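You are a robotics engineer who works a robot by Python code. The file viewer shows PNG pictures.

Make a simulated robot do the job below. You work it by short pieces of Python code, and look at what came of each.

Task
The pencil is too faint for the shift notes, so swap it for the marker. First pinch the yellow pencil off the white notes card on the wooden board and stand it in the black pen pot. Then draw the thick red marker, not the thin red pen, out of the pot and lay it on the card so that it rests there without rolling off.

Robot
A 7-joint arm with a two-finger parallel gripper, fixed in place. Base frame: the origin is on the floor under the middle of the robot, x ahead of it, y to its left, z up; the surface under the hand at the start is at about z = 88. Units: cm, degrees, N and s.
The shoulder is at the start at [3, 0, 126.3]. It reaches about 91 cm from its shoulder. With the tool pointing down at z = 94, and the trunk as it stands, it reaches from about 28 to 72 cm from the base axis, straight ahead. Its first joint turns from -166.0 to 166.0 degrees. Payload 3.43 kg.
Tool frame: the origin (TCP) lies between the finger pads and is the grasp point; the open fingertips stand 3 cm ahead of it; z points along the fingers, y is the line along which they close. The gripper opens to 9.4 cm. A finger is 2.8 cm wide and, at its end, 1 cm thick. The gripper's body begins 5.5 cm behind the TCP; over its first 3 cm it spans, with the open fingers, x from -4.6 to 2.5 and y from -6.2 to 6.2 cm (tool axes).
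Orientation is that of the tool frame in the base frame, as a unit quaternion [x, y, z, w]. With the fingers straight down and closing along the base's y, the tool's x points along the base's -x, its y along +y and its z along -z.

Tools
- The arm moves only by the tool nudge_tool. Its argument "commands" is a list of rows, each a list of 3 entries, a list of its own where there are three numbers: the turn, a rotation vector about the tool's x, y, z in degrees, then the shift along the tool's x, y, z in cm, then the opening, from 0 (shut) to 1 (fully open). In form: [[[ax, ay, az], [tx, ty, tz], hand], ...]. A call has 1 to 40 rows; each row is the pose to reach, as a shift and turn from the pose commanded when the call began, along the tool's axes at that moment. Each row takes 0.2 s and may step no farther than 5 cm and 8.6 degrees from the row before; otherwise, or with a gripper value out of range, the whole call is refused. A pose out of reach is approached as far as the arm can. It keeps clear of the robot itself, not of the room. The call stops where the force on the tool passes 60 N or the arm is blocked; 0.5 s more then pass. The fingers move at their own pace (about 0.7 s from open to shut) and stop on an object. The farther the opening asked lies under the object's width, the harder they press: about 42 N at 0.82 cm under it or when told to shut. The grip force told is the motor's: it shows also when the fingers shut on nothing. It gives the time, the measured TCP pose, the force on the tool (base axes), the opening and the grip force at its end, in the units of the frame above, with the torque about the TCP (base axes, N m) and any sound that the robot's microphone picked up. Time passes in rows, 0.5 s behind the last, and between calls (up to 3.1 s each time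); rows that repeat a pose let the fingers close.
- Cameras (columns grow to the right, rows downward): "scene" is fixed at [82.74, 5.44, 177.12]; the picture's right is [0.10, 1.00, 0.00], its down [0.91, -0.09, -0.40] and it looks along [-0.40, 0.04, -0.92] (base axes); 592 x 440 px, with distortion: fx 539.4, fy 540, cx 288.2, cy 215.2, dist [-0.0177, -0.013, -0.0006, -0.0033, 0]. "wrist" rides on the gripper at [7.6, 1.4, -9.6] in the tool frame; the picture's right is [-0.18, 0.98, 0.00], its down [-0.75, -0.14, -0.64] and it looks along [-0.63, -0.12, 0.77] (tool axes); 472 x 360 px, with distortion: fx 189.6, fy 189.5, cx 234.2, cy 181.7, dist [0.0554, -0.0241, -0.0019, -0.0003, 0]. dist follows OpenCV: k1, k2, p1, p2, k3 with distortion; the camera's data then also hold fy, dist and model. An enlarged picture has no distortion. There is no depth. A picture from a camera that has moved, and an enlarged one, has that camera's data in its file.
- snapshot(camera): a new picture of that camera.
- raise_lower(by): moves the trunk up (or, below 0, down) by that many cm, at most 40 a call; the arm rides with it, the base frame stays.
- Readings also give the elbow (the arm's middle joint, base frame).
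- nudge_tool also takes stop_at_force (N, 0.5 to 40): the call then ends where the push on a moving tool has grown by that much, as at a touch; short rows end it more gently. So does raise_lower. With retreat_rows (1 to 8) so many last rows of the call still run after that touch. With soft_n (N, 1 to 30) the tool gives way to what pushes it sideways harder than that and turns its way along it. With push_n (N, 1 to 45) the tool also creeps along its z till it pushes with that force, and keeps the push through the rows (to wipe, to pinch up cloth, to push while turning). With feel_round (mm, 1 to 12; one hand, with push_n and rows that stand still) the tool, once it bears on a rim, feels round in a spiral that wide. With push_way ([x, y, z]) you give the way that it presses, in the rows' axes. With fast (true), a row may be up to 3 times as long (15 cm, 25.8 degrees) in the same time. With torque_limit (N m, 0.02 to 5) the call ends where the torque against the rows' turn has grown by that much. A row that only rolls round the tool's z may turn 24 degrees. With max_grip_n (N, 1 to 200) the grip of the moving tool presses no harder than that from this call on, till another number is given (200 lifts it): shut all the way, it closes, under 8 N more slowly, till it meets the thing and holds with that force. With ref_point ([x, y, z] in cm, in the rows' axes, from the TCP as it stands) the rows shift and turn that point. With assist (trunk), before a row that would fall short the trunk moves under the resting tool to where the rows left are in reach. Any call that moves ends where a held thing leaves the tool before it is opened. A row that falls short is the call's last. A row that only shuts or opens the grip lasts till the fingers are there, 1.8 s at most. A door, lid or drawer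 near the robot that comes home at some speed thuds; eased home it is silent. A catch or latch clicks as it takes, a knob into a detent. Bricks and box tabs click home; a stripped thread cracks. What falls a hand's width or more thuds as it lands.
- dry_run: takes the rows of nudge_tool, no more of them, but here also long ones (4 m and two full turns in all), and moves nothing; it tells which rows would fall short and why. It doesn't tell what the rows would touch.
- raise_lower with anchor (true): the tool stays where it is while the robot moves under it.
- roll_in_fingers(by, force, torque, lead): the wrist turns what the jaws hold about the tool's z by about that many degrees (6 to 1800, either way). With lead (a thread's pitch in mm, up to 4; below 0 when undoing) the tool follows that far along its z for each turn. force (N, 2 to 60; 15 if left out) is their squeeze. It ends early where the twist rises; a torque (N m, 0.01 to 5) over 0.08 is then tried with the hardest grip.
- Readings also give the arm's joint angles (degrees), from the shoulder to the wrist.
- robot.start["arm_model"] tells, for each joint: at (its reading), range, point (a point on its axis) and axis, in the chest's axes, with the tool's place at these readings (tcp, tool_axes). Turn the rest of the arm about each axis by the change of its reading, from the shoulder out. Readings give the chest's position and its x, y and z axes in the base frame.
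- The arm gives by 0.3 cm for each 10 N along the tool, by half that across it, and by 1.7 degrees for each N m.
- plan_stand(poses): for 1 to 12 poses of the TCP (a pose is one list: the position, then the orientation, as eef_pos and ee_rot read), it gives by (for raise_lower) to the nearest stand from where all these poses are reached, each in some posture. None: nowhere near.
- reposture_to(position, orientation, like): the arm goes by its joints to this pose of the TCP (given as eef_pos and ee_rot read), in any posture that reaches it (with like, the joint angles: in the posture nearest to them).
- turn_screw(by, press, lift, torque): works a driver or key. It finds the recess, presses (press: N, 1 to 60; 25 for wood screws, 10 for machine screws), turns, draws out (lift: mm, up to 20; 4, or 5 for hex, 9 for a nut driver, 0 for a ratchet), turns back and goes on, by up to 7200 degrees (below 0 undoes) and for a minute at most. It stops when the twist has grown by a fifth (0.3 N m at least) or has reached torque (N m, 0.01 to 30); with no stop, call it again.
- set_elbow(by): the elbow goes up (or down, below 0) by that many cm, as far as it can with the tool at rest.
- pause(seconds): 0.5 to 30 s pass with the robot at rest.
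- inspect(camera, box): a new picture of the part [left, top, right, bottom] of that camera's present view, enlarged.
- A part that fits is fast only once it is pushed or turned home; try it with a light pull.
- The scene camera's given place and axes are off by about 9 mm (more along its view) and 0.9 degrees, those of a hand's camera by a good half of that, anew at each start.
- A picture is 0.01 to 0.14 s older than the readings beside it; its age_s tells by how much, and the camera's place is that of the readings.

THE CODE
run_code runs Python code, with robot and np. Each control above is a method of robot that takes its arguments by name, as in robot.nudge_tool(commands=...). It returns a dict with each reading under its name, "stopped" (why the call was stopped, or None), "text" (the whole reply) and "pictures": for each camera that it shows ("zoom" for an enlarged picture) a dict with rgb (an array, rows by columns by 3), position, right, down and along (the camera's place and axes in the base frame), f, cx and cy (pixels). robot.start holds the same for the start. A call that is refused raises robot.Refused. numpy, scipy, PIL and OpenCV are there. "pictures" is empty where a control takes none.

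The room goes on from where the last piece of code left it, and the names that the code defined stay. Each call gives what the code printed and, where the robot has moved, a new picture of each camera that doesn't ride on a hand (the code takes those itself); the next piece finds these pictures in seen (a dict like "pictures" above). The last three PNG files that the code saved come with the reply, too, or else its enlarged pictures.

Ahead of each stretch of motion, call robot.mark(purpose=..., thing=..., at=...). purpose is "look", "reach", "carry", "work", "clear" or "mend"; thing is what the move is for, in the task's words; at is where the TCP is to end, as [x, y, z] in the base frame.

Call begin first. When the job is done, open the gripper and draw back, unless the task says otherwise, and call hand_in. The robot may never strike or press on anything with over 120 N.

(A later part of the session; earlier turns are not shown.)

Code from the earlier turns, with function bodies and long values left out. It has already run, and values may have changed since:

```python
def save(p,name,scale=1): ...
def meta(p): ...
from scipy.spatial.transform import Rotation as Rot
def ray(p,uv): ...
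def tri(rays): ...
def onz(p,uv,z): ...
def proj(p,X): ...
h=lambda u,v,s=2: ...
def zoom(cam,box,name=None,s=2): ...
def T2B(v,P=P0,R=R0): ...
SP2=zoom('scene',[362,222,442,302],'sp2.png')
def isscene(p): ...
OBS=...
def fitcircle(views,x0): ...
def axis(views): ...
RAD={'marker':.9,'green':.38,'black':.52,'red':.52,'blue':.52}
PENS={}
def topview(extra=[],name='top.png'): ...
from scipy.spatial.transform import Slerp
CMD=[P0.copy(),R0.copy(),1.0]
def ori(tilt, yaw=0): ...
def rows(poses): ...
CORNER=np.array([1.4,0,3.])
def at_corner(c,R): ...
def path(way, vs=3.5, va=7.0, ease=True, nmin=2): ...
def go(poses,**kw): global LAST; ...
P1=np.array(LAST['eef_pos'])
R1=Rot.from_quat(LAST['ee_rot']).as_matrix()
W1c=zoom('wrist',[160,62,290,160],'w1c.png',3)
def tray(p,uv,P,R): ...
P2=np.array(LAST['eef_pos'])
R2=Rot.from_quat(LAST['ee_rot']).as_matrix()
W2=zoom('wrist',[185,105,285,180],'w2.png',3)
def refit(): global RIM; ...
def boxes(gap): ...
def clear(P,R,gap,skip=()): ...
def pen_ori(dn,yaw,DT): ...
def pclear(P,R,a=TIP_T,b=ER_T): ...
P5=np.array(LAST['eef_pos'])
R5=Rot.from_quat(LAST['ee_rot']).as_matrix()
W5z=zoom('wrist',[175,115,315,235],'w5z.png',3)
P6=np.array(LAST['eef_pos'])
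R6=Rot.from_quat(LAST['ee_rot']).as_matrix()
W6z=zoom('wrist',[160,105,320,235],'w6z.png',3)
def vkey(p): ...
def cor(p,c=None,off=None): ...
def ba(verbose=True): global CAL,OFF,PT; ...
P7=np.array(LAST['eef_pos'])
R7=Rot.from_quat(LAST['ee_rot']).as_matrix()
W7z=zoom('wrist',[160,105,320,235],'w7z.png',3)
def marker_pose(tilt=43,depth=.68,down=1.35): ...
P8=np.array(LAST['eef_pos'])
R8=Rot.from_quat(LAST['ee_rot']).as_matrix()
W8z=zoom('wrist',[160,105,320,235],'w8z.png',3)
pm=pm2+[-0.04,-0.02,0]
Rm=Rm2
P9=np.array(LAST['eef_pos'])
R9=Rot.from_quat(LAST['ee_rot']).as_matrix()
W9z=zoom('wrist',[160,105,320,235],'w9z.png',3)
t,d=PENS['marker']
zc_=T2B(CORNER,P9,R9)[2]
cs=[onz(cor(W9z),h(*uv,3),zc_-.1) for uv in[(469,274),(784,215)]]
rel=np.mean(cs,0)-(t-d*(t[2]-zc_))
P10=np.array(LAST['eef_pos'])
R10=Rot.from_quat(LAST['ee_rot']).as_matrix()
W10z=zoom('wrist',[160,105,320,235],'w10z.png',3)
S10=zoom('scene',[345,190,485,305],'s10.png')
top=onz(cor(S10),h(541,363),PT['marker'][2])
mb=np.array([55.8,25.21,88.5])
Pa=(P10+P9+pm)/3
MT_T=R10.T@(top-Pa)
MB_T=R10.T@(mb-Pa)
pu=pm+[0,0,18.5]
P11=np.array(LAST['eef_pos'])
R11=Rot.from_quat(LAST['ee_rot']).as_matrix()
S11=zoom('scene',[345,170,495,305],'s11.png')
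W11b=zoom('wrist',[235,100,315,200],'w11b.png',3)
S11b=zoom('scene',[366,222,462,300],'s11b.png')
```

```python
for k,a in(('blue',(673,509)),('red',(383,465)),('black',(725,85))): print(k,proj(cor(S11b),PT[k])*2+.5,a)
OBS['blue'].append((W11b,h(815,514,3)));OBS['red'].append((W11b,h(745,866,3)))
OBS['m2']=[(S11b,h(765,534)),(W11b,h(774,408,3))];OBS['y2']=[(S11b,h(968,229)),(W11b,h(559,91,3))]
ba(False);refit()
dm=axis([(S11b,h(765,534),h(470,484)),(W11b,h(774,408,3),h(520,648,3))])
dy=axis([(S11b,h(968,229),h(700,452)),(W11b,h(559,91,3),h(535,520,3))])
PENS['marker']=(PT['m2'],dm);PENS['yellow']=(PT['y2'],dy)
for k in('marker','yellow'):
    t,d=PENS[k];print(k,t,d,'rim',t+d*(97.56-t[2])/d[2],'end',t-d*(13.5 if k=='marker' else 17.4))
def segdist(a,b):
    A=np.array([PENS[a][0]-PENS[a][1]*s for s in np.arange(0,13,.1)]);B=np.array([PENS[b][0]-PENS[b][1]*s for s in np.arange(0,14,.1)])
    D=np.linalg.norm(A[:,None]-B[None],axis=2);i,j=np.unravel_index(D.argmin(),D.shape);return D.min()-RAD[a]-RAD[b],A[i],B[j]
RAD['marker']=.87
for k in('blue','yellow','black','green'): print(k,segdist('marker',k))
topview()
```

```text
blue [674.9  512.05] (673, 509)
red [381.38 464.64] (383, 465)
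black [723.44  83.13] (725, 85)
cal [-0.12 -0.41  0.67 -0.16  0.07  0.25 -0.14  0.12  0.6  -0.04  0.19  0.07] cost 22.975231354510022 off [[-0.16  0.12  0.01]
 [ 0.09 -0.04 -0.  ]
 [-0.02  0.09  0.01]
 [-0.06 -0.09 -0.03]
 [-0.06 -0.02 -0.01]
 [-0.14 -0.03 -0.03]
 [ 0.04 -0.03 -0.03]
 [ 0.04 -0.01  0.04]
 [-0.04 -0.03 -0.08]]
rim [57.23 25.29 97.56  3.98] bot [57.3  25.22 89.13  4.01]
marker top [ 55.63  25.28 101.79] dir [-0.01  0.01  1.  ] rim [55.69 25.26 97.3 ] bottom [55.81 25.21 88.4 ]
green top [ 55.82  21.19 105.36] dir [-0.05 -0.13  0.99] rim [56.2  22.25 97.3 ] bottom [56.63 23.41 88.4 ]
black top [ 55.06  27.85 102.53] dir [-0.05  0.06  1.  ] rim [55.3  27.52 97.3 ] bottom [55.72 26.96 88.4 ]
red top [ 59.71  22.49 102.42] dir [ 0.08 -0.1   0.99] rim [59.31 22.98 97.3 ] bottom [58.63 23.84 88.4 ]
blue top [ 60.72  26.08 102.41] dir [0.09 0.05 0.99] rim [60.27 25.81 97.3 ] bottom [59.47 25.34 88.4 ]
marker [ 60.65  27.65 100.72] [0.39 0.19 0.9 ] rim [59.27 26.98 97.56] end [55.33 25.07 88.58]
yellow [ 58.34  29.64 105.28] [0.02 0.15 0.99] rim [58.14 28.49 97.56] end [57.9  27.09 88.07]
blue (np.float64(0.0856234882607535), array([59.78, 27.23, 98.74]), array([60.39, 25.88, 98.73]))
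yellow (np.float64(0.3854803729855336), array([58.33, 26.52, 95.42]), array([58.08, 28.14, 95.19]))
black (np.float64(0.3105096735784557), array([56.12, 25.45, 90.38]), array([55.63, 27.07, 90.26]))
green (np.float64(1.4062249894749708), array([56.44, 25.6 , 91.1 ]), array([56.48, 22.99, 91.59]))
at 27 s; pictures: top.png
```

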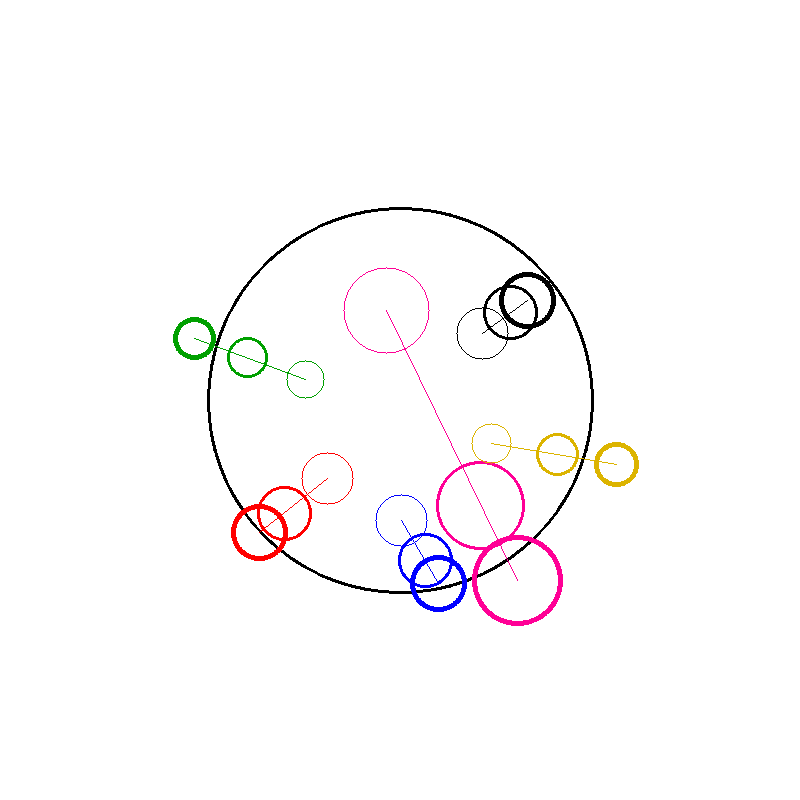

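```python
def spheres():
    S=[];N=[]
    for k,(t,d) in PENS.items():
        if k=='marker': continue
        for s in np.arange(.15,9,.2):
            r=RAD[k] if k in('green','yellow') else (.2 if s<1.2 else .52)
            S.append(np.r_[t-d*s,r]);N.append(k)
    for a in np.linspace(0,2*np.pi,72,endpoint=False):
        S.append([RIM[0]+RIM[3]*np.cos(a),RIM[1]+RIM[3]*np.sin(a),RIM[2],.22]);N.append('rim')
    return np.array(S),np.array(N)
SP,SN=spheres()
def sdf(P,R,gap):
    B=boxes(gap);lo=np.array([b[0] for b in B.values()]);hi=np.array([b[1] for b in B.values()])
    Y=((SP[:,:3]-P)@R)[:,None];q=np.maximum(lo-Y,Y-hi)
    return (np.linalg.norm(np.maximum(q,0),axis=2)+np.minimum(q.max(2),0)).min(1)-SP[:,3]
def byname(D): return {k:round(float(D[SN==k].min()),2) for k in dict.fromkeys(SN.tolist())}
def grasp(psi,al,depth,down,side):
    t,d=PENS['marker'];e=np.array([np.cos(np.radians(psi)),np.sin(np.radians(psi)),0]);e=e-d*(e@d);e/=np.linalg.norm(e)
    a=np.radians(al);z=-(d*np.cos(a)+e*np.sin(a));xf=d*np.sin(a)-e*np.cos(a)
    x=xf*side;R=np.array([x,np.cross(z,x),z]).T
    P=t-d*down-e*depth-1.4*xf-3*z
    s=np.arange(0,8,.05);Y=(t-d*s[:,None]-P)@R;L=.05*np.sum((abs(Y[:,0])<1.4)&(Y[:,2]<3))
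    return P,R,L
res=[]
for psi in range(0,360,10):
  best=None
  for al in(35,42,50,60,75,90):
    for depth in(.8,1.1,1.4):
      for down in(-1.2,-.8,-.4,0,.4,.8,1.2,1.6):
        for side in(1,-1):
            P,R,L=grasp(psi,al,depth,down,side)
            if L<1.6: continue
            D=np.minimum(sdf(P,R,2.2),sdf(P,R,1.65));c=D.min()
            if best is None or c>best[0]: best=(round(float(c),2),psi,al,depth,down,side,round(float(L),2),round(float(np.linalg.norm((P-20.5*R[:,2]-[3,0,0])[:2])),1),byname(D))
  print(best)
```

```text
(-0.74, 0, 75, 1.4, 1.2, 1, 2.9, 83.3, {'green': 3.14, 'black': 2.68, 'red': 1.08, 'blue': -0.74, 'yellow': -0.04, 'rim': -0.72})
(-0.84, 10, 75, 0.8, -0.8, 1, 1.9, 85.7, {'green': 4.78, 'black': 3.95, 'red': 1.97, 'blue': -0.84, 'yellow': 0.99, 'rim': 1.06})
(-0.6, 20, 75, 0.8, -0.8, -1, 1.9, 86.3, {'green': 5.09, 'black': 3.69, 'red': 2.16, 'blue': -0.6, 'yellow': 0.67, 'rim': 1.1})
(-0.34, 30, 75, 0.8, -0.8, -1, 1.9, 86.3, {'green': 5.44, 'black': 3.33, 'red': 2.44, 'blue': -0.34, 'yellow': 0.3, 'rim': 1.07})
(-0.08, 40, 75, 0.8, -0.8, 1, 1.9, 85.8, {'green': 5.76, 'black': 2.97, 'red': 2.77, 'blue': -0.08, 'yellow': -0.08, 'rim': 0.98})
(-0.16, 50, 60, 1.4, -0.8, -1, 1.65, 85.1, {'green': 6.16, 'black': 2.84, 'red': 3.07, 'blue': -0.11, 'yellow': -0.16, 'rim': 1.14})
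(-0.13, 60, 60, 1.4, -0.8, -1, 1.65, 83.8, {'green': 6.13, 'black': 2.59, 'red': 3.37, 'blue': 0.04, 'yellow': -0.13, 'rim': 1.09})
(-0.15, 70, 60, 1.4, -0.8, -1, 1.65, 82.1, {'green': 5.85, 'black': 2.42, 'red': 3.54, 'blue': 0.24, 'yellow': -0.15, 'rim': 1.06})
(-0.31, 80, 60, 1.4, -0.8, -1, 1.65, 80.2, {'green': 5.57, 'black': 2.35, 'red': 3.59, 'blue': 0.46, 'yellow': -0.31, 'rim': 1.05})
(-0.53, 90, 75, 0.8, -0.8, 1, 1.9, 77.0, {'green': 5.18, 'black': 2.12, 'red': 3.89, 'blue': 0.71, 'yellow': -0.53, 'rim': 0.77})
(-0.87, 100, 75, 0.8, -0.8, -1, 1.9, 74.4, {'green': 4.9, 'black': 1.73, 'red': 3.7, 'blue': 0.55, 'yellow': -0.87, 'rim': 0.78})
(-0.78, 110, 90, 0.8, 1.6, 1, 2.8, 68.3, {'green': 3.02, 'black': 0.1, 'red': 2.38, 'blue': 0.1, 'yellow': -0.78, 'rim': -0.68})
(-0.61, 120, 90, 0.8, 1.6, 1, 2.8, 65.3, {'green': 2.87, 'black': -0.22, 'red': 2.19, 'blue': 0.24, 'yellow': -0.56, 'rim': -0.61})
(-0.6, 130, 75, 0.8, 1.6, 1, 2.9, 64.6, {'green': 3.17, 'black': -0.19, 'red': 2.26, 'blue': 0.1, 'yellow': -0.51, 'rim': -0.6})
(-0.43, 140, 90, 0.8, 0, 1, 2.8, 59.4, {'green': 3.66, 'black': -0.43, 'red': 1.77, 'blue': -0.28, 'yellow': -0.39, 'rim': -0.12})
(-0.36, 150, 60, 0.8, 0.8, 1, 1.85, 61.1, {'green': 3.58, 'black': 0.0, 'red': 2.15, 'blue': -0.36, 'yellow': -0.36, 'rim': -0.27})
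(-0.38, 160, 42, 0.8, 1.6, -1, 1.6, 62.2, {'green': 3.38, 'black': 0.96, 'red': 1.88, 'blue': -0.38, 'yellow': -0.36, 'rim': -0.25})
(-0.61, 170, 35, 0.8, 1.6, -1, 1.7, 62.2, {'green': 3.28, 'black': 1.67, 'red': 1.87, 'blue': -0.56, 'yellow': -0.61, 'rim': 0.07})
(-0.95, 180, 35, 1.1, 1.6, 1, 2.35, 60.9, {'green': 2.4, 'black': 2.07, 'red': 1.7, 'blue': -0.95, 'yellow': -0.95, 'rim': 0.08})
(-0.93, 190, 75, 0.8, 1.6, -1, 2.9, 46.7, {'green': 0.04, 'black': -0.88, 'red': 1.09, 'blue': -0.92, 'yellow': -0.93, 'rim': -0.45})
(-0.96, 200, 60, 0.8, 1.6, -1, 1.85, 49.8, {'green': -0.69, 'black': -0.68, 'red': 0.78, 'blue': -0.92, 'yellow': -0.96, 'rim': -0.01})
(-0.93, 210, 90, 1.4, 1.2, 1, 2.8, 43.0, {'green': -0.9, 'black': -0.69, 'red': 0.21, 'blue': -0.93, 'yellow': -0.78, 'rim': -0.66})
(-0.92, 220, 60, 1.4, -0.8, -1, 1.65, 52.2, {'green': 0.87, 'black': 1.52, 'red': 0.66, 'blue': -0.92, 'yellow': -0.42, 'rim': 1.24})
(-0.72, 230, 60, 1.4, -0.8, -1, 1.65, 53.8, {'green': 0.91, 'black': 1.7, 'red': 0.86, 'blue': -0.72, 'yellow': -0.16, 'rim': 1.14})
(-0.53, 240, 60, 1.4, -0.8, -1, 1.65, 56.1, {'green': 0.79, 'black': 1.81, 'red': 1.02, 'blue': -0.53, 'yellow': -0.06, 'rim': 1.09})
(-0.33, 250, 60, 1.4, -0.8, -1, 1.65, 58.8, {'green': 0.53, 'black': 2.05, 'red': 1.14, 'blue': -0.33, 'yellow': 0.04, 'rim': 1.06})
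(-0.11, 260, 60, 1.4, -0.8, 1, 1.65, 61.6, {'green': 0.21, 'black': 2.35, 'red': 1.08, 'blue': -0.11, 'yellow': 0.11, 'rim': 1.05})
(-0.06, 270, 60, 1.4, -0.4, -1, 2.05, 64.3, {'green': 0.82, 'black': 2.21, 'red': 0.64, 'blue': -0.06, 'yellow': 0.04, 'rim': 0.66})
(-0.34, 280, 35, 0.8, 1.2, 1, 1.7, 69.8, {'green': 2.86, 'black': 2.39, 'red': 0.99, 'blue': -0.34, 'yellow': 0.6, 'rim': -0.03})
(-0.51, 290, 50, 0.8, 0.8, 1, 1.65, 70.6, {'green': 2.97, 'black': 2.57, 'red': 0.01, 'blue': -0.51, 'yellow': 0.89, 'rim': -0.18})
(-0.55, 300, 75, 0.8, -0.8, 1, 1.9, 71.3, {'green': 3.44, 'black': 2.76, 'red': -0.04, 'blue': -0.55, 'yellow': 1.35, 'rim': 0.8})
(-0.58, 310, 75, 0.8, 0, -1, 2.7, 73.8, {'green': 3.22, 'black': 2.78, 'red': 0.06, 'blue': -0.58, 'yellow': 1.42, 'rim': 0.02})
(-0.58, 320, 75, 0.8, 0.8, -1, 2.9, 76.1, {'green': 3.07, 'black': 2.88, 'red': 0.09, 'blue': -0.58, 'yellow': 1.38, 'rim': -0.55})
(-0.59, 330, 75, 1.4, -0.8, -1, 1.75, 78.8, {'green': 4.08, 'black': 3.11, 'red': 1.11, 'blue': -0.59, 'yellow': 1.21, 'rim': 0.97})
(-0.59, 340, 75, 1.4, 0, -1, 2.55, 80.5, {'green': 3.72, 'black': 3.09, 'red': 0.99, 'blue': -0.59, 'yellow': 0.8, 'rim': 0.24})
(-0.6, 350, 75, 1.4, 0.8, 1, 2.9, 82.0, {'green': 3.29, 'black': 2.94, 'red': 0.88, 'blue': -0.6, 'yellow': 0.34, 'rim': -0.47})
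at 27 s; pictures: none, as the robot has not moved
```

```python
from scipy.optimize import differential_evolution
tm,dm=PENS['marker']
def pinch(x):
    yaw,tilt,roll,ox,dep=x
    R=ori(tilt,yaw)@Rot.from_euler('x',roll,degrees=True).as_matrix()
    g=tm-dm*dep/2
    return g-R@np.array([ox,0,3-dep/2]),R
def info(x):
    P,R=pinch(x);mis=np.degrees(np.arcsin(dm@R[:,1]))
    s=np.arange(0,4,.02);Y=(tm-dm*s[:,None]-P)@R;L=.02*np.sum((abs(Y[:,0])<1.15)&(Y[:,2]<3))
    gap=2.25+abs(np.sin(np.radians(mis)))*x[4]
    D=np.minimum(sdf(P,R,gap),sdf(P,R,1.65));reach=np.linalg.norm(P-20.5*R[:,2]-[3,0,126.25])
    return D,mis,L,reach,gap
for ylo,yhi in[(-40,-15),(-15,10),(10,45)]:
  for mm in(4,10,16):
    def cost(x):
        D,mis,L,reach,gap=info(x);return -D.min()+max(0,abs(mis)-mm)*.2+max(0,1.1-L)*3+max(0,reach-69.3)*.5
    s=differential_evolution(cost,[(ylo,yhi),(-35,40),(-30,30),(-1,1),(1.0,2)],seed=1,maxiter=40,popsize=12,polish=False)
    D,mis,L,reach,gap=info(s.x);print(s.x,round(mis,1),L,round(reach,1),round(gap,2),byname(D),pinch(s.x)[1][:,2])
```

```text
[-24.74  37.92  29.38  -0.67   1.  ] -0.2 1.1 64.7 2.25 {'green': 0.86, 'black': 2.42, 'red': 1.71, 'blue': 0.1, 'yellow': 0.1, 'rim': 1.28} [-0.22  0.69 -0.69]
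[-24.84  37.9   29.51  -0.67   1.  ] -0.3 1.1 64.7 2.26 {'green': 0.87, 'black': 2.42, 'red': 1.71, 'blue': 0.1, 'yellow': 0.1, 'rim': 1.28} [-0.22  0.69 -0.69]
[-24.46  39.9   29.4   -0.66   1.  ] 0.6 1.1 64.5 2.26 {'green': 0.8, 'black': 2.42, 'red': 1.55, 'blue': 0.1, 'yellow': 0.1, 'rim': 1.3} [-0.22  0.71 -0.67]
[-2.01 10.18 20.23  0.64  1.04] 4.0 1.1 69.3 2.32 {'green': 3.47, 'black': 2.52, 'red': 2.17, 'blue': 0.03, 'yellow': 0.22, 'rim': 1.17} [-0.34  0.18 -0.92]
[ 3.45 -4.73 14.01  0.96  1.09] 9.9 1.1 69.3 2.44 {'green': 3.49, 'black': 2.4, 'red': 1.87, 'blue': 0.21, 'yellow': 0.62, 'rim': 1.78} [-0.24 -0.09 -0.97]
[  4.16 -10.94   8.     0.89   1.06] 16.0 1.1 68.1 2.54 {'green': 3.51, 'black': 2.13, 'red': 1.92, 'blue': 0.28, 'yellow': 0.34, 'rim': 1.88} [-0.13 -0.2  -0.97]
[44.93 -5.02 20.86 -0.67  1.99] 4.1 2.02 70.6 2.39 {'green': 4.0, 'black': 1.42, 'red': 1.96, 'blue': -0.05, 'yellow': -0.05, 'rim': 0.7} [-0.19 -0.31 -0.93]
[10.   -0.46 15.06  0.98  1.34] 9.9 1.36 69.3 2.48 {'green': 3.32, 'black': 2.27, 'red': 1.65, 'blue': 0.01, 'yellow': 0.85, 'rim': 1.46} [-0.25 -0.05 -0.97]
[ 10.07 -14.82   9.04   1.     1.66] 15.9 1.72 68.5 2.71 {'green': 3.15, 'black': 1.75, 'red': 1.55, 'blue': 0.22, 'yellow': 0.24, 'rim': 1.26} [-0.11 -0.28 -0.95]
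at 27 s; pictures: none, as the robot has not moved
```

```python
def boxes(gap):
    g=gap/2;B={}
    for s,n in((1,'+'),(-1,'-')):
        B['tip'+n]=([-1.4,min(s*g,s*(g+1.05)),1.1],[1.4,max(s*g,s*(g+1.05)),3])
        B['fin'+n]=([-1.4,min(s*(g-.1),s*(g+1.55)),-5.5],[1.4,max(s*(g-.1),s*(g+1.55)),1.1])
    B['body']=([-4.6,-6.2,-16],[2.5,6.2,-5.5]);B['br']=([-10,-1.5,-17],[-2,7,-9.3]);B['cam']=([2,-1,-12],[9.6,3.6,-7.6])
    return B
def spheres(with_marker=False):
    S=[];N=[]
    for k,(t,d) in PENS.items():
        if k=='marker':
            if with_marker:
                e1=np.cross(d,[0,1,0]);e1/=np.linalg.norm(e1);e2=np.cross(d,e1)
                for s in np.arange(.1,4,.3):
                    for a in np.linspace(0,2*np.pi,16,endpoint=False): S.append(np.r_[t-d*s+.77*(np.cos(a)*e1+np.sin(a)*e2),.1]);N.append(k)
            continue
        for s in np.arange(.22,9,.15):
            r=RAD[k] if k in('green','yellow') else np.interp(s,[1.2,1.35,1.7],[.22,.38,.52])
            S.append(np.r_[t-d*s,r]);N.append(k)
    for a in np.linspace(0,2*np.pi,72,endpoint=False):
        S.append([RIM[0]+RIM[3]*np.cos(a),RIM[1]+RIM[3]*np.sin(a),RIM[2],.22]);N.append('rim')
    return np.array(S),np.array(N)
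SP,SN=spheres(True)
def rake_frame():
    global er,en,piv,Rk
    tm,dm=PENS['marker'];er=np.r_[dm[:2]/np.linalg.norm(dm[:2]),0];en=np.array([-er[1],er[0],0]);th=np.arccos(dm[2])
    piv=tm-13.8*dm+np.cos(th)*er-[0,0,np.sin(th)];print(piv,np.degrees(th),np.degrees(np.arctan2(er[1],er[0])))
rake_frame()
Rk=ori(0,np.degrees(np.arctan2(er[1],er[0]))-90)
def rk(r,z,lat=.28): return np.r_[(piv+er*(r+1.4)+en*lat)[:2],z+3]
G=.035
Rh=Slerp([0,1],Rot.from_matrix([CMD[1],Rk]))(.8).as_matrix()
pp=path([(rk(5.8,106.3,-.6),Rh,G),(rk(6.6,103),Rk,G),(rk(6.55,99.9),Rk,G)],vs=1.2,va=7)
print(len(pp),robot.dry_run(commands=rows(pp))['text'])
for p,r,g in pp: print(p,byname(sdf(p,r,.33)))
for r_,z_ in[(5.89,99.98),(5.2,100.32),(4.6,100.58),(4,100.8),(3.45,100.92),(2.27,101.1),(.2,101.15)]: print(r_,byname(sdf(rk(r_,z_),Rk,.33)))
```

```text
[56.03 25.4  87.88] 25.95831875597233 25.8725483473888
17 every row is in reach
[ 56.26  23.08 111.93] {'marker': 8.71, 'green': 4.17, 'black': 7.3, 'red': 6.87, 'blue': 7.38, 'yellow': 6.1, 'rim': 11.06}
[ 57.07  23.54 111.89] {'marker': 8.32, 'green': 4.38, 'black': 7.1, 'red': 6.61, 'blue': 6.92, 'yellow': 5.72, 'rim': 11.14}
[ 58.15  24.18 111.78] {'marker': 7.87, 'green': 4.81, 'black': 6.93, 'red': 6.37, 'blue': 6.38, 'yellow': 5.22, 'rim': 10.82}
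[ 59.13  24.78 111.61] {'marker': 7.51, 'green': 5.36, 'black': 6.87, 'red': 6.26, 'blue': 5.96, 'yellow': 4.64, 'rim': 10.49}
[ 60.01  25.36 111.38] {'marker': 7.18, 'green': 5.97, 'black': 6.9, 'red': 6.22, 'blue': 5.62, 'yellow': 4.17, 'rim': 10.18}
[ 60.79  25.91 111.09] {'marker': 6.85, 'green': 6.58, 'black': 6.96, 'red': 6.23, 'blue': 5.34, 'yellow': 3.84, 'rim': 9.88}
[ 61.45  26.43 110.75] {'marker': 6.51, 'green': 7.16, 'black': 7.04, 'red': 6.25, 'blue': 5.05, 'yellow': 3.56, 'rim': 9.58}
[ 62.    26.93 110.36] {'marker': 6.18, 'green': 7.67, 'black': 7.09, 'red': 6.25, 'blue': 4.78, 'yellow': 3.3, 'rim': 9.27}
[ 62.42  27.41 109.93] {'marker': 5.84, 'green': 8.07, 'black': 7.1, 'red': 6.23, 'blue': 4.51, 'yellow': 3.08, 'rim': 8.93}
[ 62.7   27.86 109.46] {'marker': 5.5, 'green': 8.31, 'black': 7.05, 'red': 6.17, 'blue': 4.22, 'yellow': 2.87, 'rim': 8.55}
[ 62.88  28.32 108.82] {'marker': 5.0, 'green': 8.41, 'black': 6.87, 'red': 6.02, 'blue': 3.77, 'yellow': 2.64, 'rim': 8.0}
[ 63.02  28.81 107.7 ] {'marker': 4.12, 'green': 8.42, 'black': 6.58, 'red': 5.73, 'blue': 2.99, 'yellow': 2.54, 'rim': 7.01}
[ 63.09  29.12 106.43] {'marker': 3.07, 'green': 8.27, 'black': 6.36, 'red': 5.51, 'blue': 2.27, 'yellow': 2.4, 'rim': 5.85}
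[ 63.1   29.15 105.29] {'marker': 2.05, 'green': 7.43, 'black': 6.1, 'red': 5.24, 'blue': 1.94, 'yellow': 2.4, 'rim': 4.76}
[ 63.09  29.14 104.13] {'marker': 1.06, 'green': 6.64, 'black': 5.93, 'red': 5.03, 'blue': 1.83, 'yellow': 2.39, 'rim': 3.68}
[ 63.07  29.13 103.31] {'marker': 0.68, 'green': 6.13, 'black': 5.89, 'red': 4.94, 'blue': 1.76, 'yellow': 2.37, 'rim': 2.94}
[ 63.06  29.12 102.9 ] {'marker': 0.66, 'green': 5.89, 'black': 5.86, 'red': 4.83, 'blue': 1.75, 'yellow': 2.35, 'rim': 2.58}
5.89 {'marker': 0.0, 'green': 5.38, 'black': 5.21, 'red': 4.3, 'blue': 1.11, 'yellow': 1.73, 'rim': 2.35}
5.2 {'marker': -0.27, 'green': 5.06, 'black': 4.54, 'red': 3.87, 'blue': 0.48, 'yellow': 1.11, 'rim': 2.54}
4.6 {'marker': -0.29, 'green': 4.82, 'black': 3.96, 'red': 3.5, 'blue': 0.06, 'yellow': 0.62, 'rim': 2.8}
4 {'marker': -0.24, 'green': 4.63, 'black': 3.39, 'red': 3.16, 'blue': 0.01, 'yellow': 0.17, 'rim': 3.02}
3.45 {'marker': -0.15, 'green': 4.45, 'black': 2.86, 'red': 2.9, 'blue': 0.05, 'yellow': 0.11, 'rim': 3.14}
2.27 {'marker': 0.03, 'green': 4.11, 'black': 1.78, 'red': 2.6, 'blue': 0.11, 'yellow': 0.13, 'rim': 3.32}
0.2 {'marker': 1.25, 'green': 2.45, 'black': 0.53, 'red': 2.6, 'blue': 0.99, 'yellow': 0.5, 'rim': 3.53}
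at 27 s; pictures: scene
```

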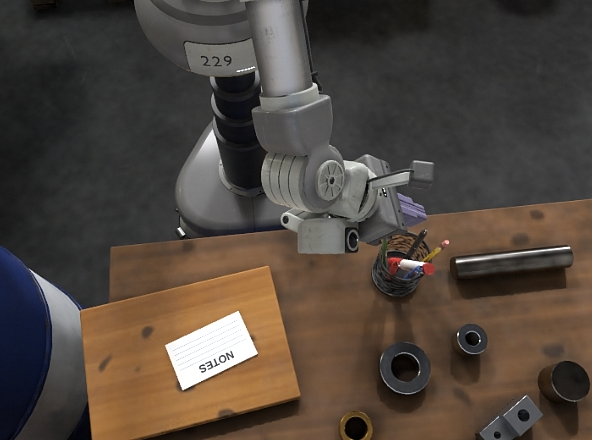

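```python
Rk=ori(0,np.degrees(np.arctan2(er[1],er[0]))-90-3)
Rh=Slerp([0,1],Rot.from_matrix([CMD[1],Rk]))(.8).as_matrix()
BIAS=np.array([.08,.08,0])
pk=rk(6.55,99.9,.3)-BIAS
pp=path([(rk(5.8,106.3,-.6),Rh,0),(rk(6.6,103,.3)-BIAS,Rk,0),(pk,Rk,0)],vs=1.2,va=7)
robot.mark(purpose='mend',thing='thick red marker',at=pk.tolist())
go(pp,max_grip_n=200)
P12=np.array(LAST['eef_pos']);R12=Rot.from_quat(LAST['ee_rot']).as_matrix()
W12z=zoom('wrist',[160,105,320,235],'w12z.png',3)
S12=zoom('scene',[366,215,476,305],'s12.png')
```

```text
t: 31.4
eef_pos: [63.08, 28.98, 102.74]
ee_rot: [0.98, 0.197, 0.0, -0.001]
force: [-0.5, 0.1, -0.1]
ft_torque: [0.0, -0.01, 0.05]
finger_gap: 0.0
grip_force: 0.1
joint angles: [-39.5, 73.0, -36.0, 49.7, 37.9, 66.3, 167.5]
elbow: [32.01, 20.89, 134.15]
joints allow a turn about the tool's z of: [10.0, -360.0]
trunk travel left (down, up): [-27.3, 31.7]
chest position: [0.04, 0.1, 126.23]
chest axes: [[1.0, 0.0, -0.0003], [0.0, 1.0, -0.0001], [0.0003, 0.0001, 1.0]]
cmd [ 62.97  29.06 102.9 ] [0.98, 0.198, -0.0, 0.0]
at 31 s; pictures: scene, w12z.png, s12.png
```

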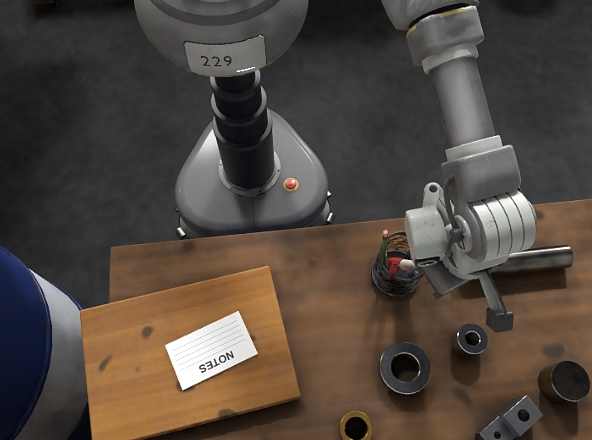

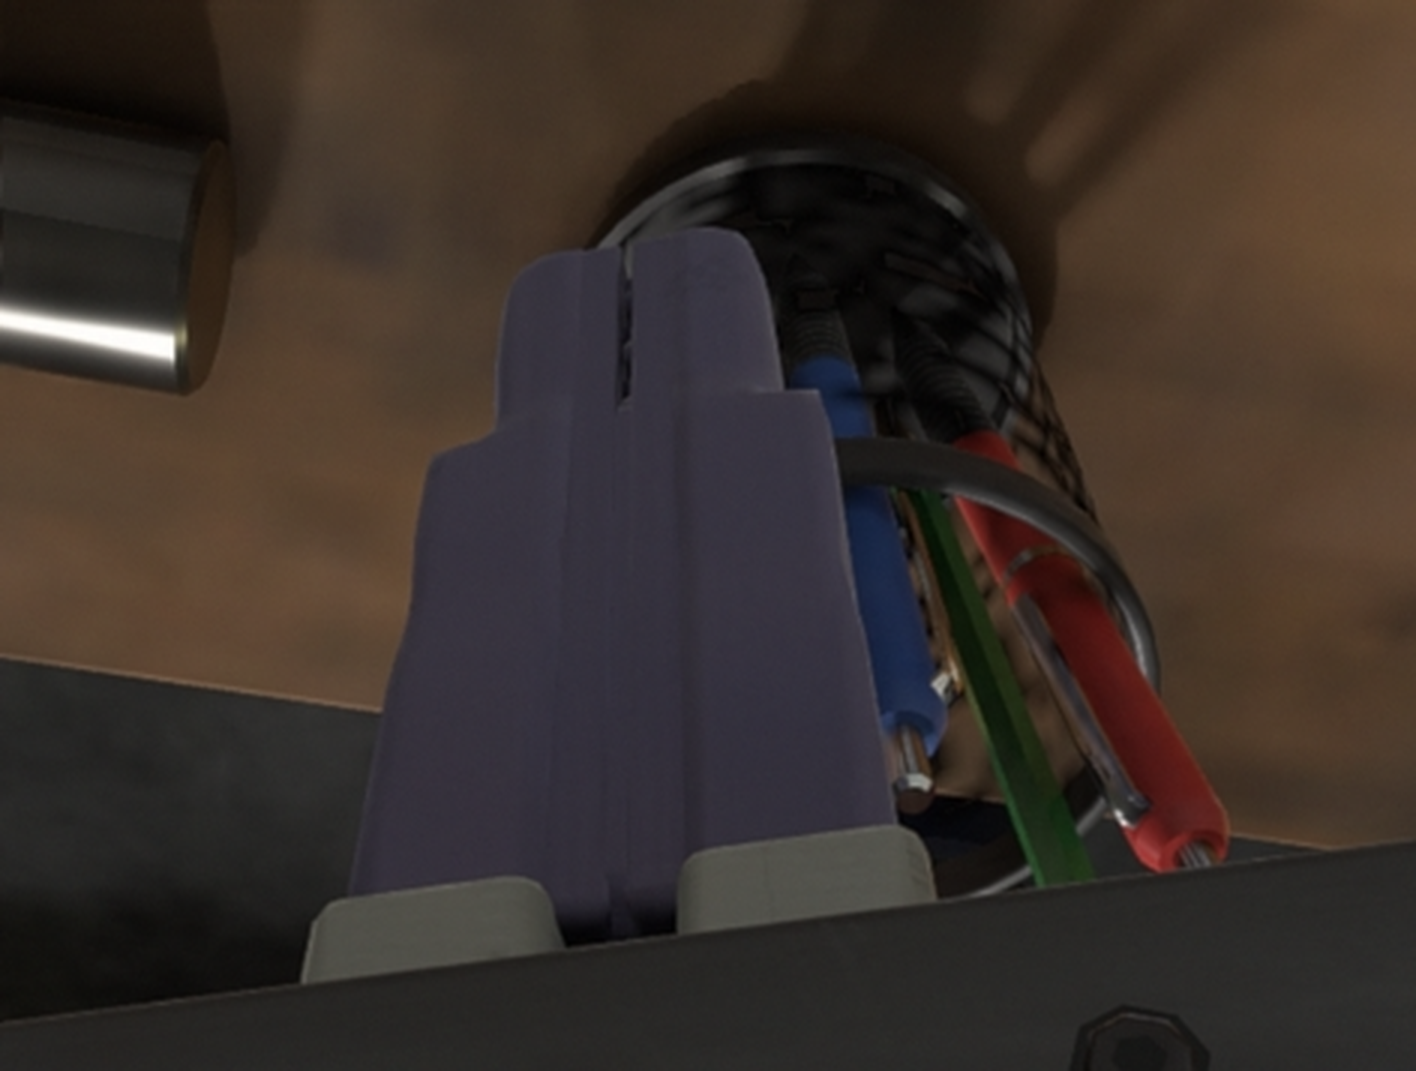

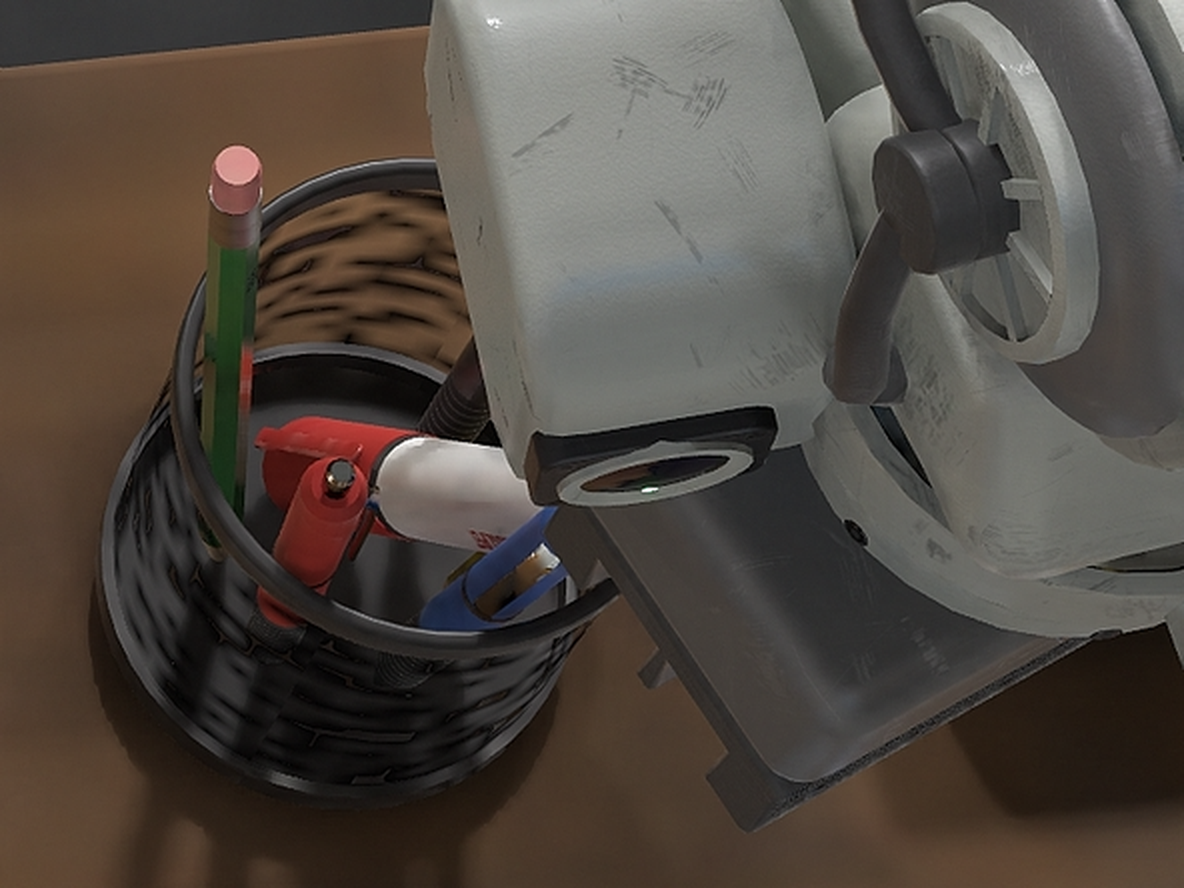

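```python
print('pred blue',proj(cor(W12z),PT['blue'])*3+1,'green',proj(cor(S12),PT['green'])*2+.5)
# camera in the tool frame, averaged over views, centred on the seam of the fingers
V=[(W5z,P5,R5),(W6z,P6,R6),(W7z,P7,R7),(W8z,P8,R8),(W9z,P9,R9),(W11b,P11,R11),(W1c,P1,R1),(W2,P2,R2)]
CT=np.mean([R.T@(cor(W)['position']-P) for W,P,R in V],0)
CB=Rot.from_matrix([R.T@np.array([cor(W)[k] for k in('right','down','along')]).T for W,P,R in V]).mean().as_matrix()
def toolcam(W):
    q=dict(W);q['position']=CT;q['right'],q['down'],q['along']=CB.T;return q
seam=onz(toolcam(W12z),h(626,245,3),3.0);print(CT,'seam',seam)
bt=R12.T@(PT['blue']-P12);print('blue by model',bt,'seen',onz(toolcam(W12z),h(912,793,3),bt[2])-[0,seam[1],0])
print('lat now',(P12-piv)@en,(pk-piv)@en,'rad',(P12-piv)@er-1.4,'cam-derived',cor(W12z)['position']-R12@CT)
way=[(rk(r_,z_,.3)-BIAS,Rk,0) for r_,z_ in[(5.89,100.0),(4.6,100.6),(3.45,100.95),(2.27,101.12),(.2,101.2)]]
pp=path(way,vs=.75);print(len(pp),robot.dry_run(commands=rows(pp))['text'])
```

```text
pred blue [923.46 788.67] green [237.1  161.73]
[ 7.38  1.45 -9.78] seam [1.23 0.04 3.  ]
blue by model [-3.3   1.77  0.33] seen [-3.35  1.76  0.33]
lat now 0.13991490073127705 0.26292830269223455 rad 6.508450627333643 cam-derived [ 63.1   29.13 102.83]
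11 every row is in reach
at 31 s; pictures: scene
```

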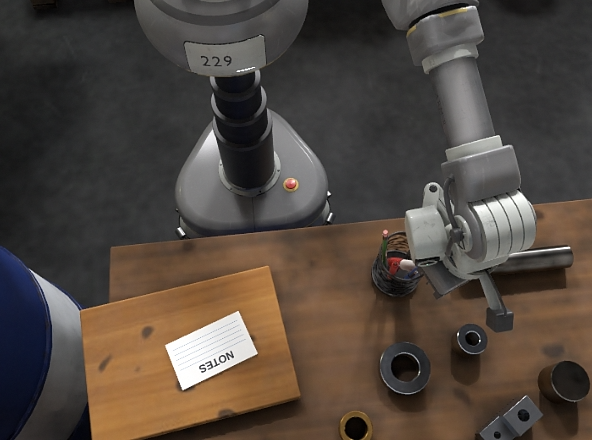

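```python
way=[(rk(r_,z_+.06,.42)-BIAS,Rk,0) for r_,z_ in[(5.95,100.0),(4.6,100.6),(3.45,100.95),(2.27,101.12),(.2,101.2)]]
pp=path(way,vs=.7)
robot.mark(purpose='mend',thing='thick red marker',at=way[-1][0].tolist())
go(pp)
P13=np.array(LAST['eef_pos']);R13=Rot.from_quat(LAST['ee_rot']).as_matrix()
W13z=zoom('wrist',[140,75,330,235],'w13z.png',3)
S13=zoom('scene',[350,205,470,305],'s13.png')
```

```text
t: 34.2
eef_pos: [57.24, 26.48, 104.12]
ee_rot: [0.98, 0.197, 0.001, -0.001]
force: [0.0, -0.1, -0.1]
ft_torque: [0.02, -0.02, -0.01]
finger_gap: 0.0
grip_force: 0.2
joint angles: [-45.8, 61.4, -35.6, 74.5, 38.3, 55.8, 160.4]
elbow: [27.85, 22.4, 140.77]
joints allow a turn about the tool's z of: [20.0, -360.0]
trunk travel left (down, up): [-27.3, 31.7]
chest position: [0.02, 0.11, 126.23]
chest axes: [[1.0, 0.0, -0.0002], [0.0, 1.0, -0.0002], [0.0002, 0.0002, 1.0]]
cmd [ 57.2   26.4  104.26] [0.98, 0.198, 0.0, 0.0]
at 35 s; pictures: scene, w13z.png, s13.png
```

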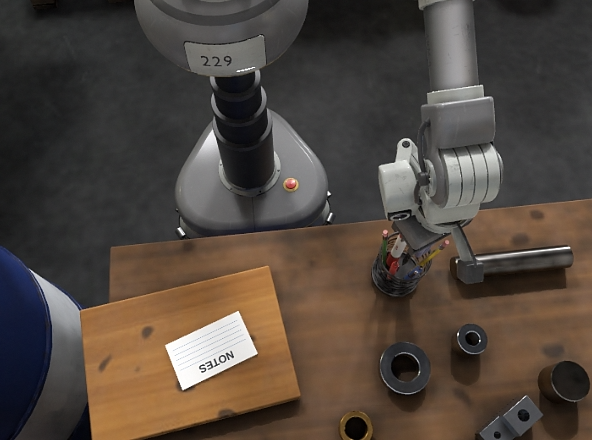

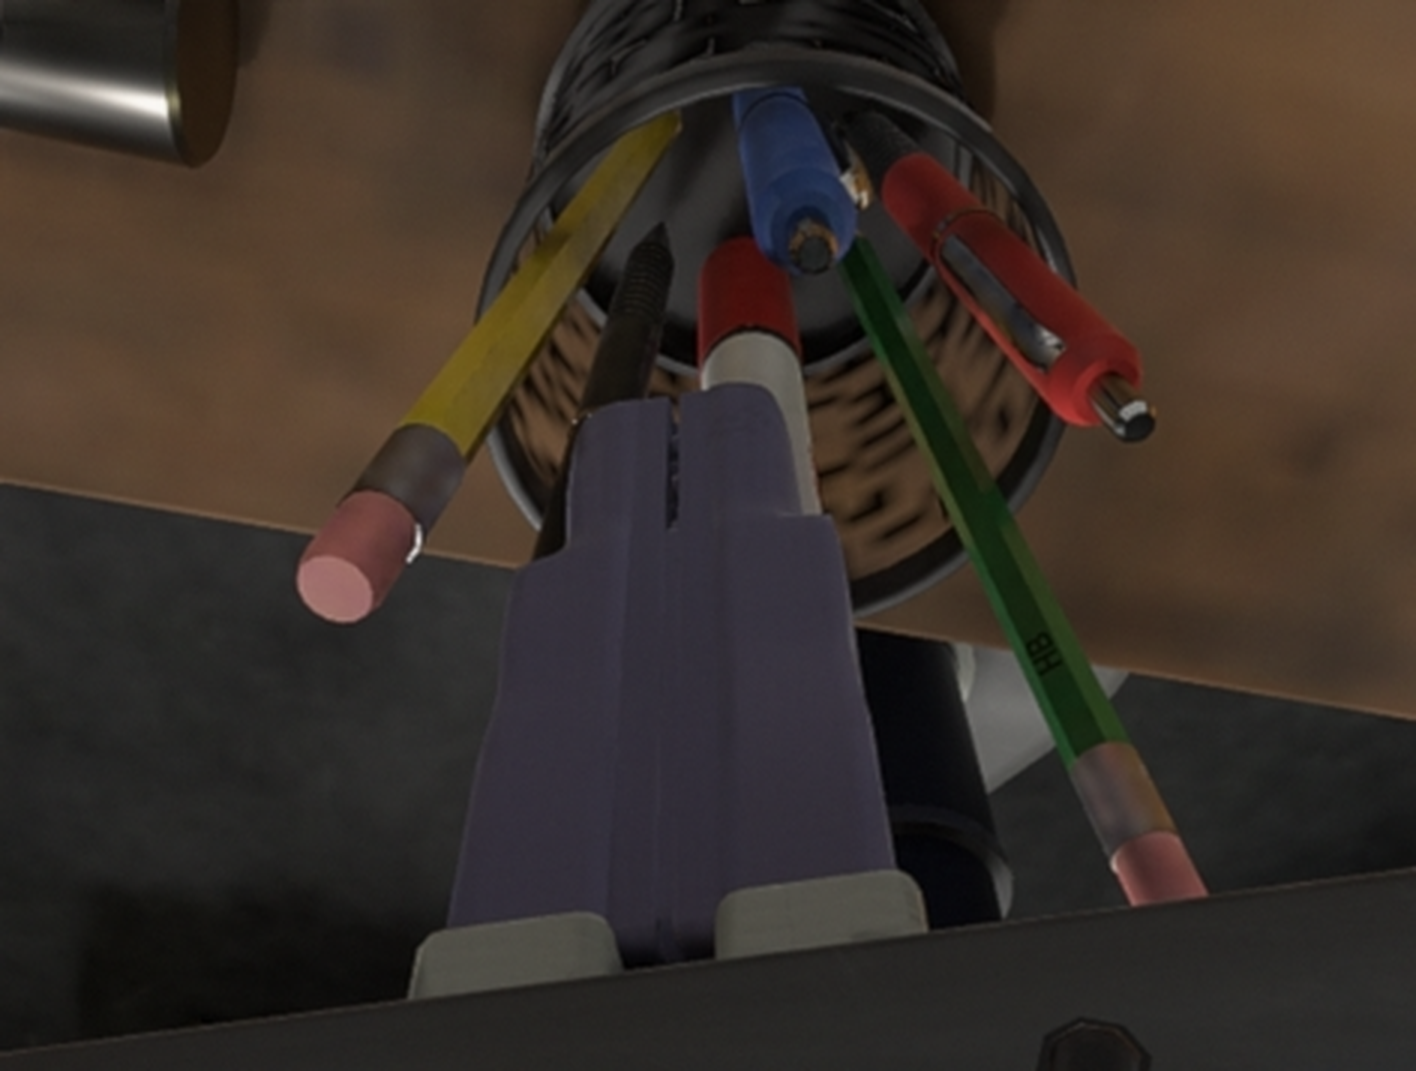

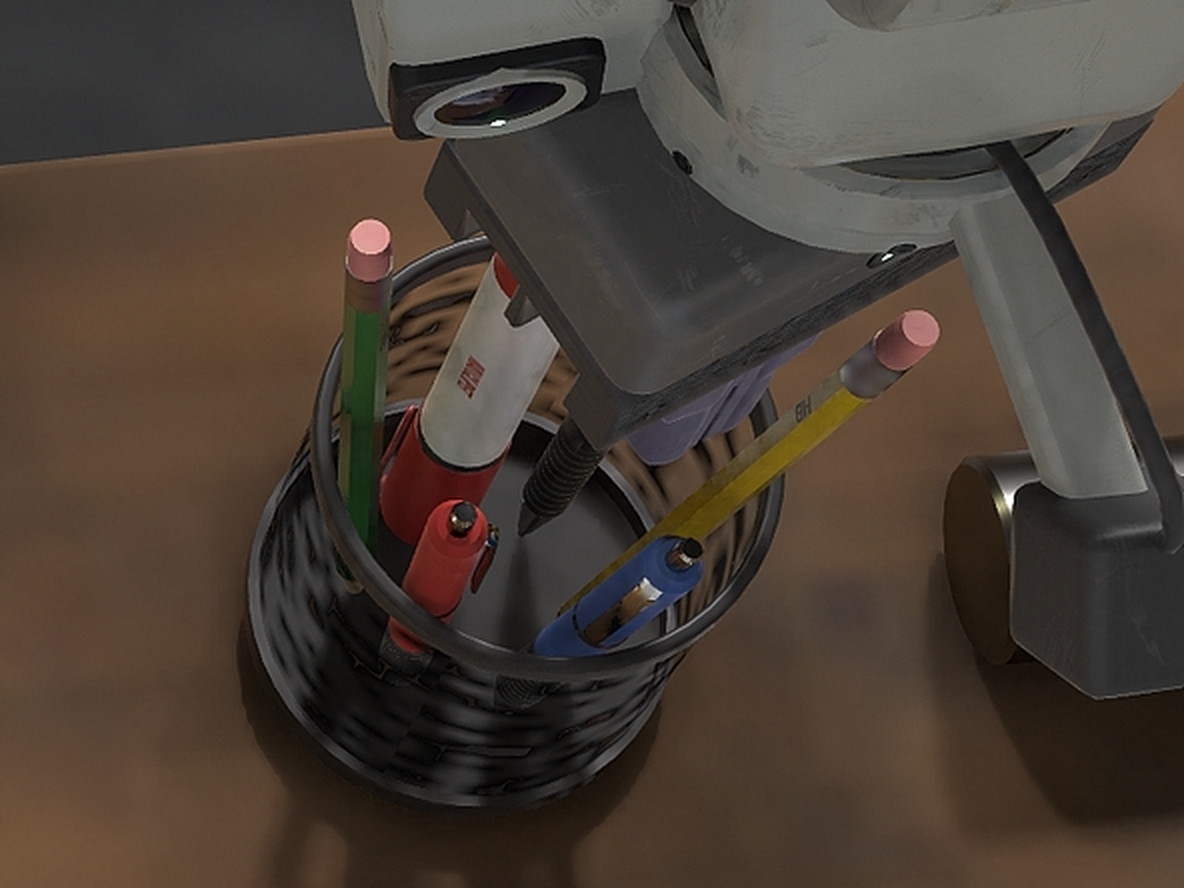

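```python
for k,a in(('blue',(690,548)),('red',(463,513)),('green',(370,236)),('y2',(920,327))): print(k,proj(cor(S13),PT[k])*2+.5,a)
def plane(p,uv):
    o,d=ray(cor(p),uv);n=np.array([-d[1],d[0]]);n/=np.linalg.norm(n);return n,n@o[:2]
n1,c1=plane(S13,h(466,428));n2,c2=plane(W13z,h(751,368,3));print('by planes',np.linalg.solve([n1,n2],[c1,c2]))
print('orig collar',[onz(cor(SP2),h(550,373),z) for z in(92.5,93,93.5)])
print('now collar',[onz(cor(S13),h(466,426),z) for z in(92.5,93,93.5)])
print('label',onz(cor(SP2),h(550,307),97.3),onz(cor(S13),h(470,377),97.3))
sh=onz(cor(S13),h(466,426),93)-onz(cor(SP2),h(550,373),93)
PENS['marker']=(PT['marker']+sh,np.array([-.005,0,1.]));print(PENS['marker'])
SP,SN=spheres()
for al in(45,55,65,75,90):
  for depth in(.8,1.2):
    out=[]
    for psi in range(190,300,3):
        best=None
        for down in np.arange(-.2,2.2,.2):
            P,R,L=grasp(psi,al,depth,down,1)
            if L<min(2.75,depth*2/np.sin(np.radians(2*al)+1e-9)-.1 if al<90 else 9): continue
            D=np.minimum(sdf(P,R,2.3),sdf(P,R,1.55));c=D.min()
            if best is None or c>best[0]+.01: best=(round(float(c),2),psi,al,depth,round(float(down),1),round(float(L),2),byname(D))
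        out.append(best)
    print(max([o for o in out if o[1]<250],key=lambda o:o[0]));print(max([o for o in out if o[1]>=250],key=lambda o:o[0]))
```

```text
blue [691.94 549.82] (690, 548)
red [462.95 512.84] (463, 513)
green [370.55 234.23] (370, 236)
y2 [921.15 329.12] (920, 327)
by planes [55.17 25.03]
orig collar [array([55.46, 25.43, 92.5 ]), array([55.62, 25.31, 93.  ]), array([55.78, 25.19, 93.5 ])]
now collar [array([54.98, 25.15, 92.5 ]), array([55.15, 25.03, 93.  ]), array([55.31, 24.91, 93.5 ])]
label [56.04 24.47 97.3 ] [55.66 24.25 97.3 ]
(array([ 55.16,  25.  , 101.79]), array([-0.01,  0.  ,  1.  ]))
(0.15, 214, 45, 0.8, 0.8, 1.6, {'green': 0.15, 'black': 0.22, 'red': 2.2, 'blue': 3.73, 'yellow': 3.56, 'rim': 1.22})
(0.12, 283, 45, 0.8, 0.8, 1.6, {'green': 0.12, 'black': 1.38, 'red': 0.59, 'blue': 2.6, 'yellow': 2.52, 'rim': 1.23})
(-0.07, 220, 45, 1.2, 1.2, 2.35, {'green': -0.07, 'black': 0.03, 'red': 1.97, 'blue': 3.07, 'yellow': 3.25, 'rim': 0.82})
(0.12, 283, 45, 1.2, 1.2, 2.35, {'green': 0.12, 'black': 0.95, 'red': 0.59, 'blue': 2.39, 'yellow': 2.15, 'rim': 0.83})
(0.19, 211, 55, 0.8, 0.6, 1.7, {'green': 0.22, 'black': 0.19, 'red': 2.26, 'blue': 3.86, 'yellow': 3.49, 'rim': 1.11})
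(0.15, 283, 55, 0.8, 0.6, 1.7, {'green': 0.15, 'black': 1.4, 'red': 0.55, 'blue': 2.58, 'yellow': 2.54, 'rim': 1.12})
(-0.05, 217, 55, 1.2, 0.8, 2.55, {'green': 0.01, 'black': -0.05, 'red': 2.0, 'blue': 3.22, 'yellow': 3.24, 'rim': 0.92})
(0.16, 283, 55, 1.2, 0.8, 2.55, {'green': 0.16, 'black': 0.98, 'red': 0.55, 'blue': 2.41, 'yellow': 2.2, 'rim': 0.91})
(0.22, 211, 65, 0.8, 0.4, 2.1, {'green': 0.22, 'black': 0.27, 'red': 2.31, 'blue': 3.89, 'yellow': 3.52, 'rim': 1.08})
(0.12, 283, 65, 0.8, 0.4, 2.1, {'green': 0.12, 'black': 1.45, 'red': 0.52, 'blue': 2.54, 'yellow': 2.57, 'rim': 1.06})
(0.09, 214, 65, 1.2, 0.2, 2.75, {'green': 0.09, 'black': 0.09, 'red': 2.11, 'blue': 3.43, 'yellow': 3.23, 'rim': 1.31})
(0.15, 283, 65, 1.2, 0.2, 2.75, {'green': 0.15, 'black': 1.16, 'red': 0.55, 'blue': 2.44, 'yellow': 2.29, 'rim': 1.26})
(0.22, 211, 75, 0.8, 0.2, 2.9, {'green': 0.22, 'black': 0.27, 'red': 2.33, 'blue': 3.92, 'yellow': 3.54, 'rim': 1.18})
(0.16, 286, 75, 0.8, 1.0, 2.9, {'green': 0.16, 'black': 1.32, 'red': 0.29, 'blue': 2.27, 'yellow': 2.42, 'rim': 0.3})
(-0.01, 214, 75, 1.2, 0.2, 2.8, {'green': 0.04, 'black': -0.01, 'red': 2.07, 'blue': 3.43, 'yellow': 3.23, 'rim': 1.22})
(0.16, 286, 75, 1.2, 1.0, 2.9, {'green': 0.16, 'black': 0.92, 'red': 0.29, 'blue': 2.13, 'yellow': 2.13, 'rim': 0.3})
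(0.08, 211, 90, 0.8, 0.0, 2.75, {'green': 0.13, 'black': 0.08, 'red': 2.02, 'blue': 3.62, 'yellow': 3.27, 'rim': 1.2})
(0.18, 286, 90, 0.8, 0.2, 2.75, {'green': 0.18, 'black': 1.17, 'red': 0.28, 'blue': 2.09, 'yellow': 2.13, 'rim': 1.0})
(-0.13, 217, 90, 1.2, 0.0, 2.75, {'green': -0.13, 'black': -0.1, 'red': 1.76, 'blue': 3.0, 'yellow': 3.01, 'rim': 1.2})
(0.18, 286, 90, 1.2, 0.2, 2.75, {'green': 0.18, 'black': 0.77, 'red': 0.28, 'blue': 2.04, 'yellow': 1.85, 'rim': 1.0})
at 35 s; pictures: none, as the robot has not moved
```

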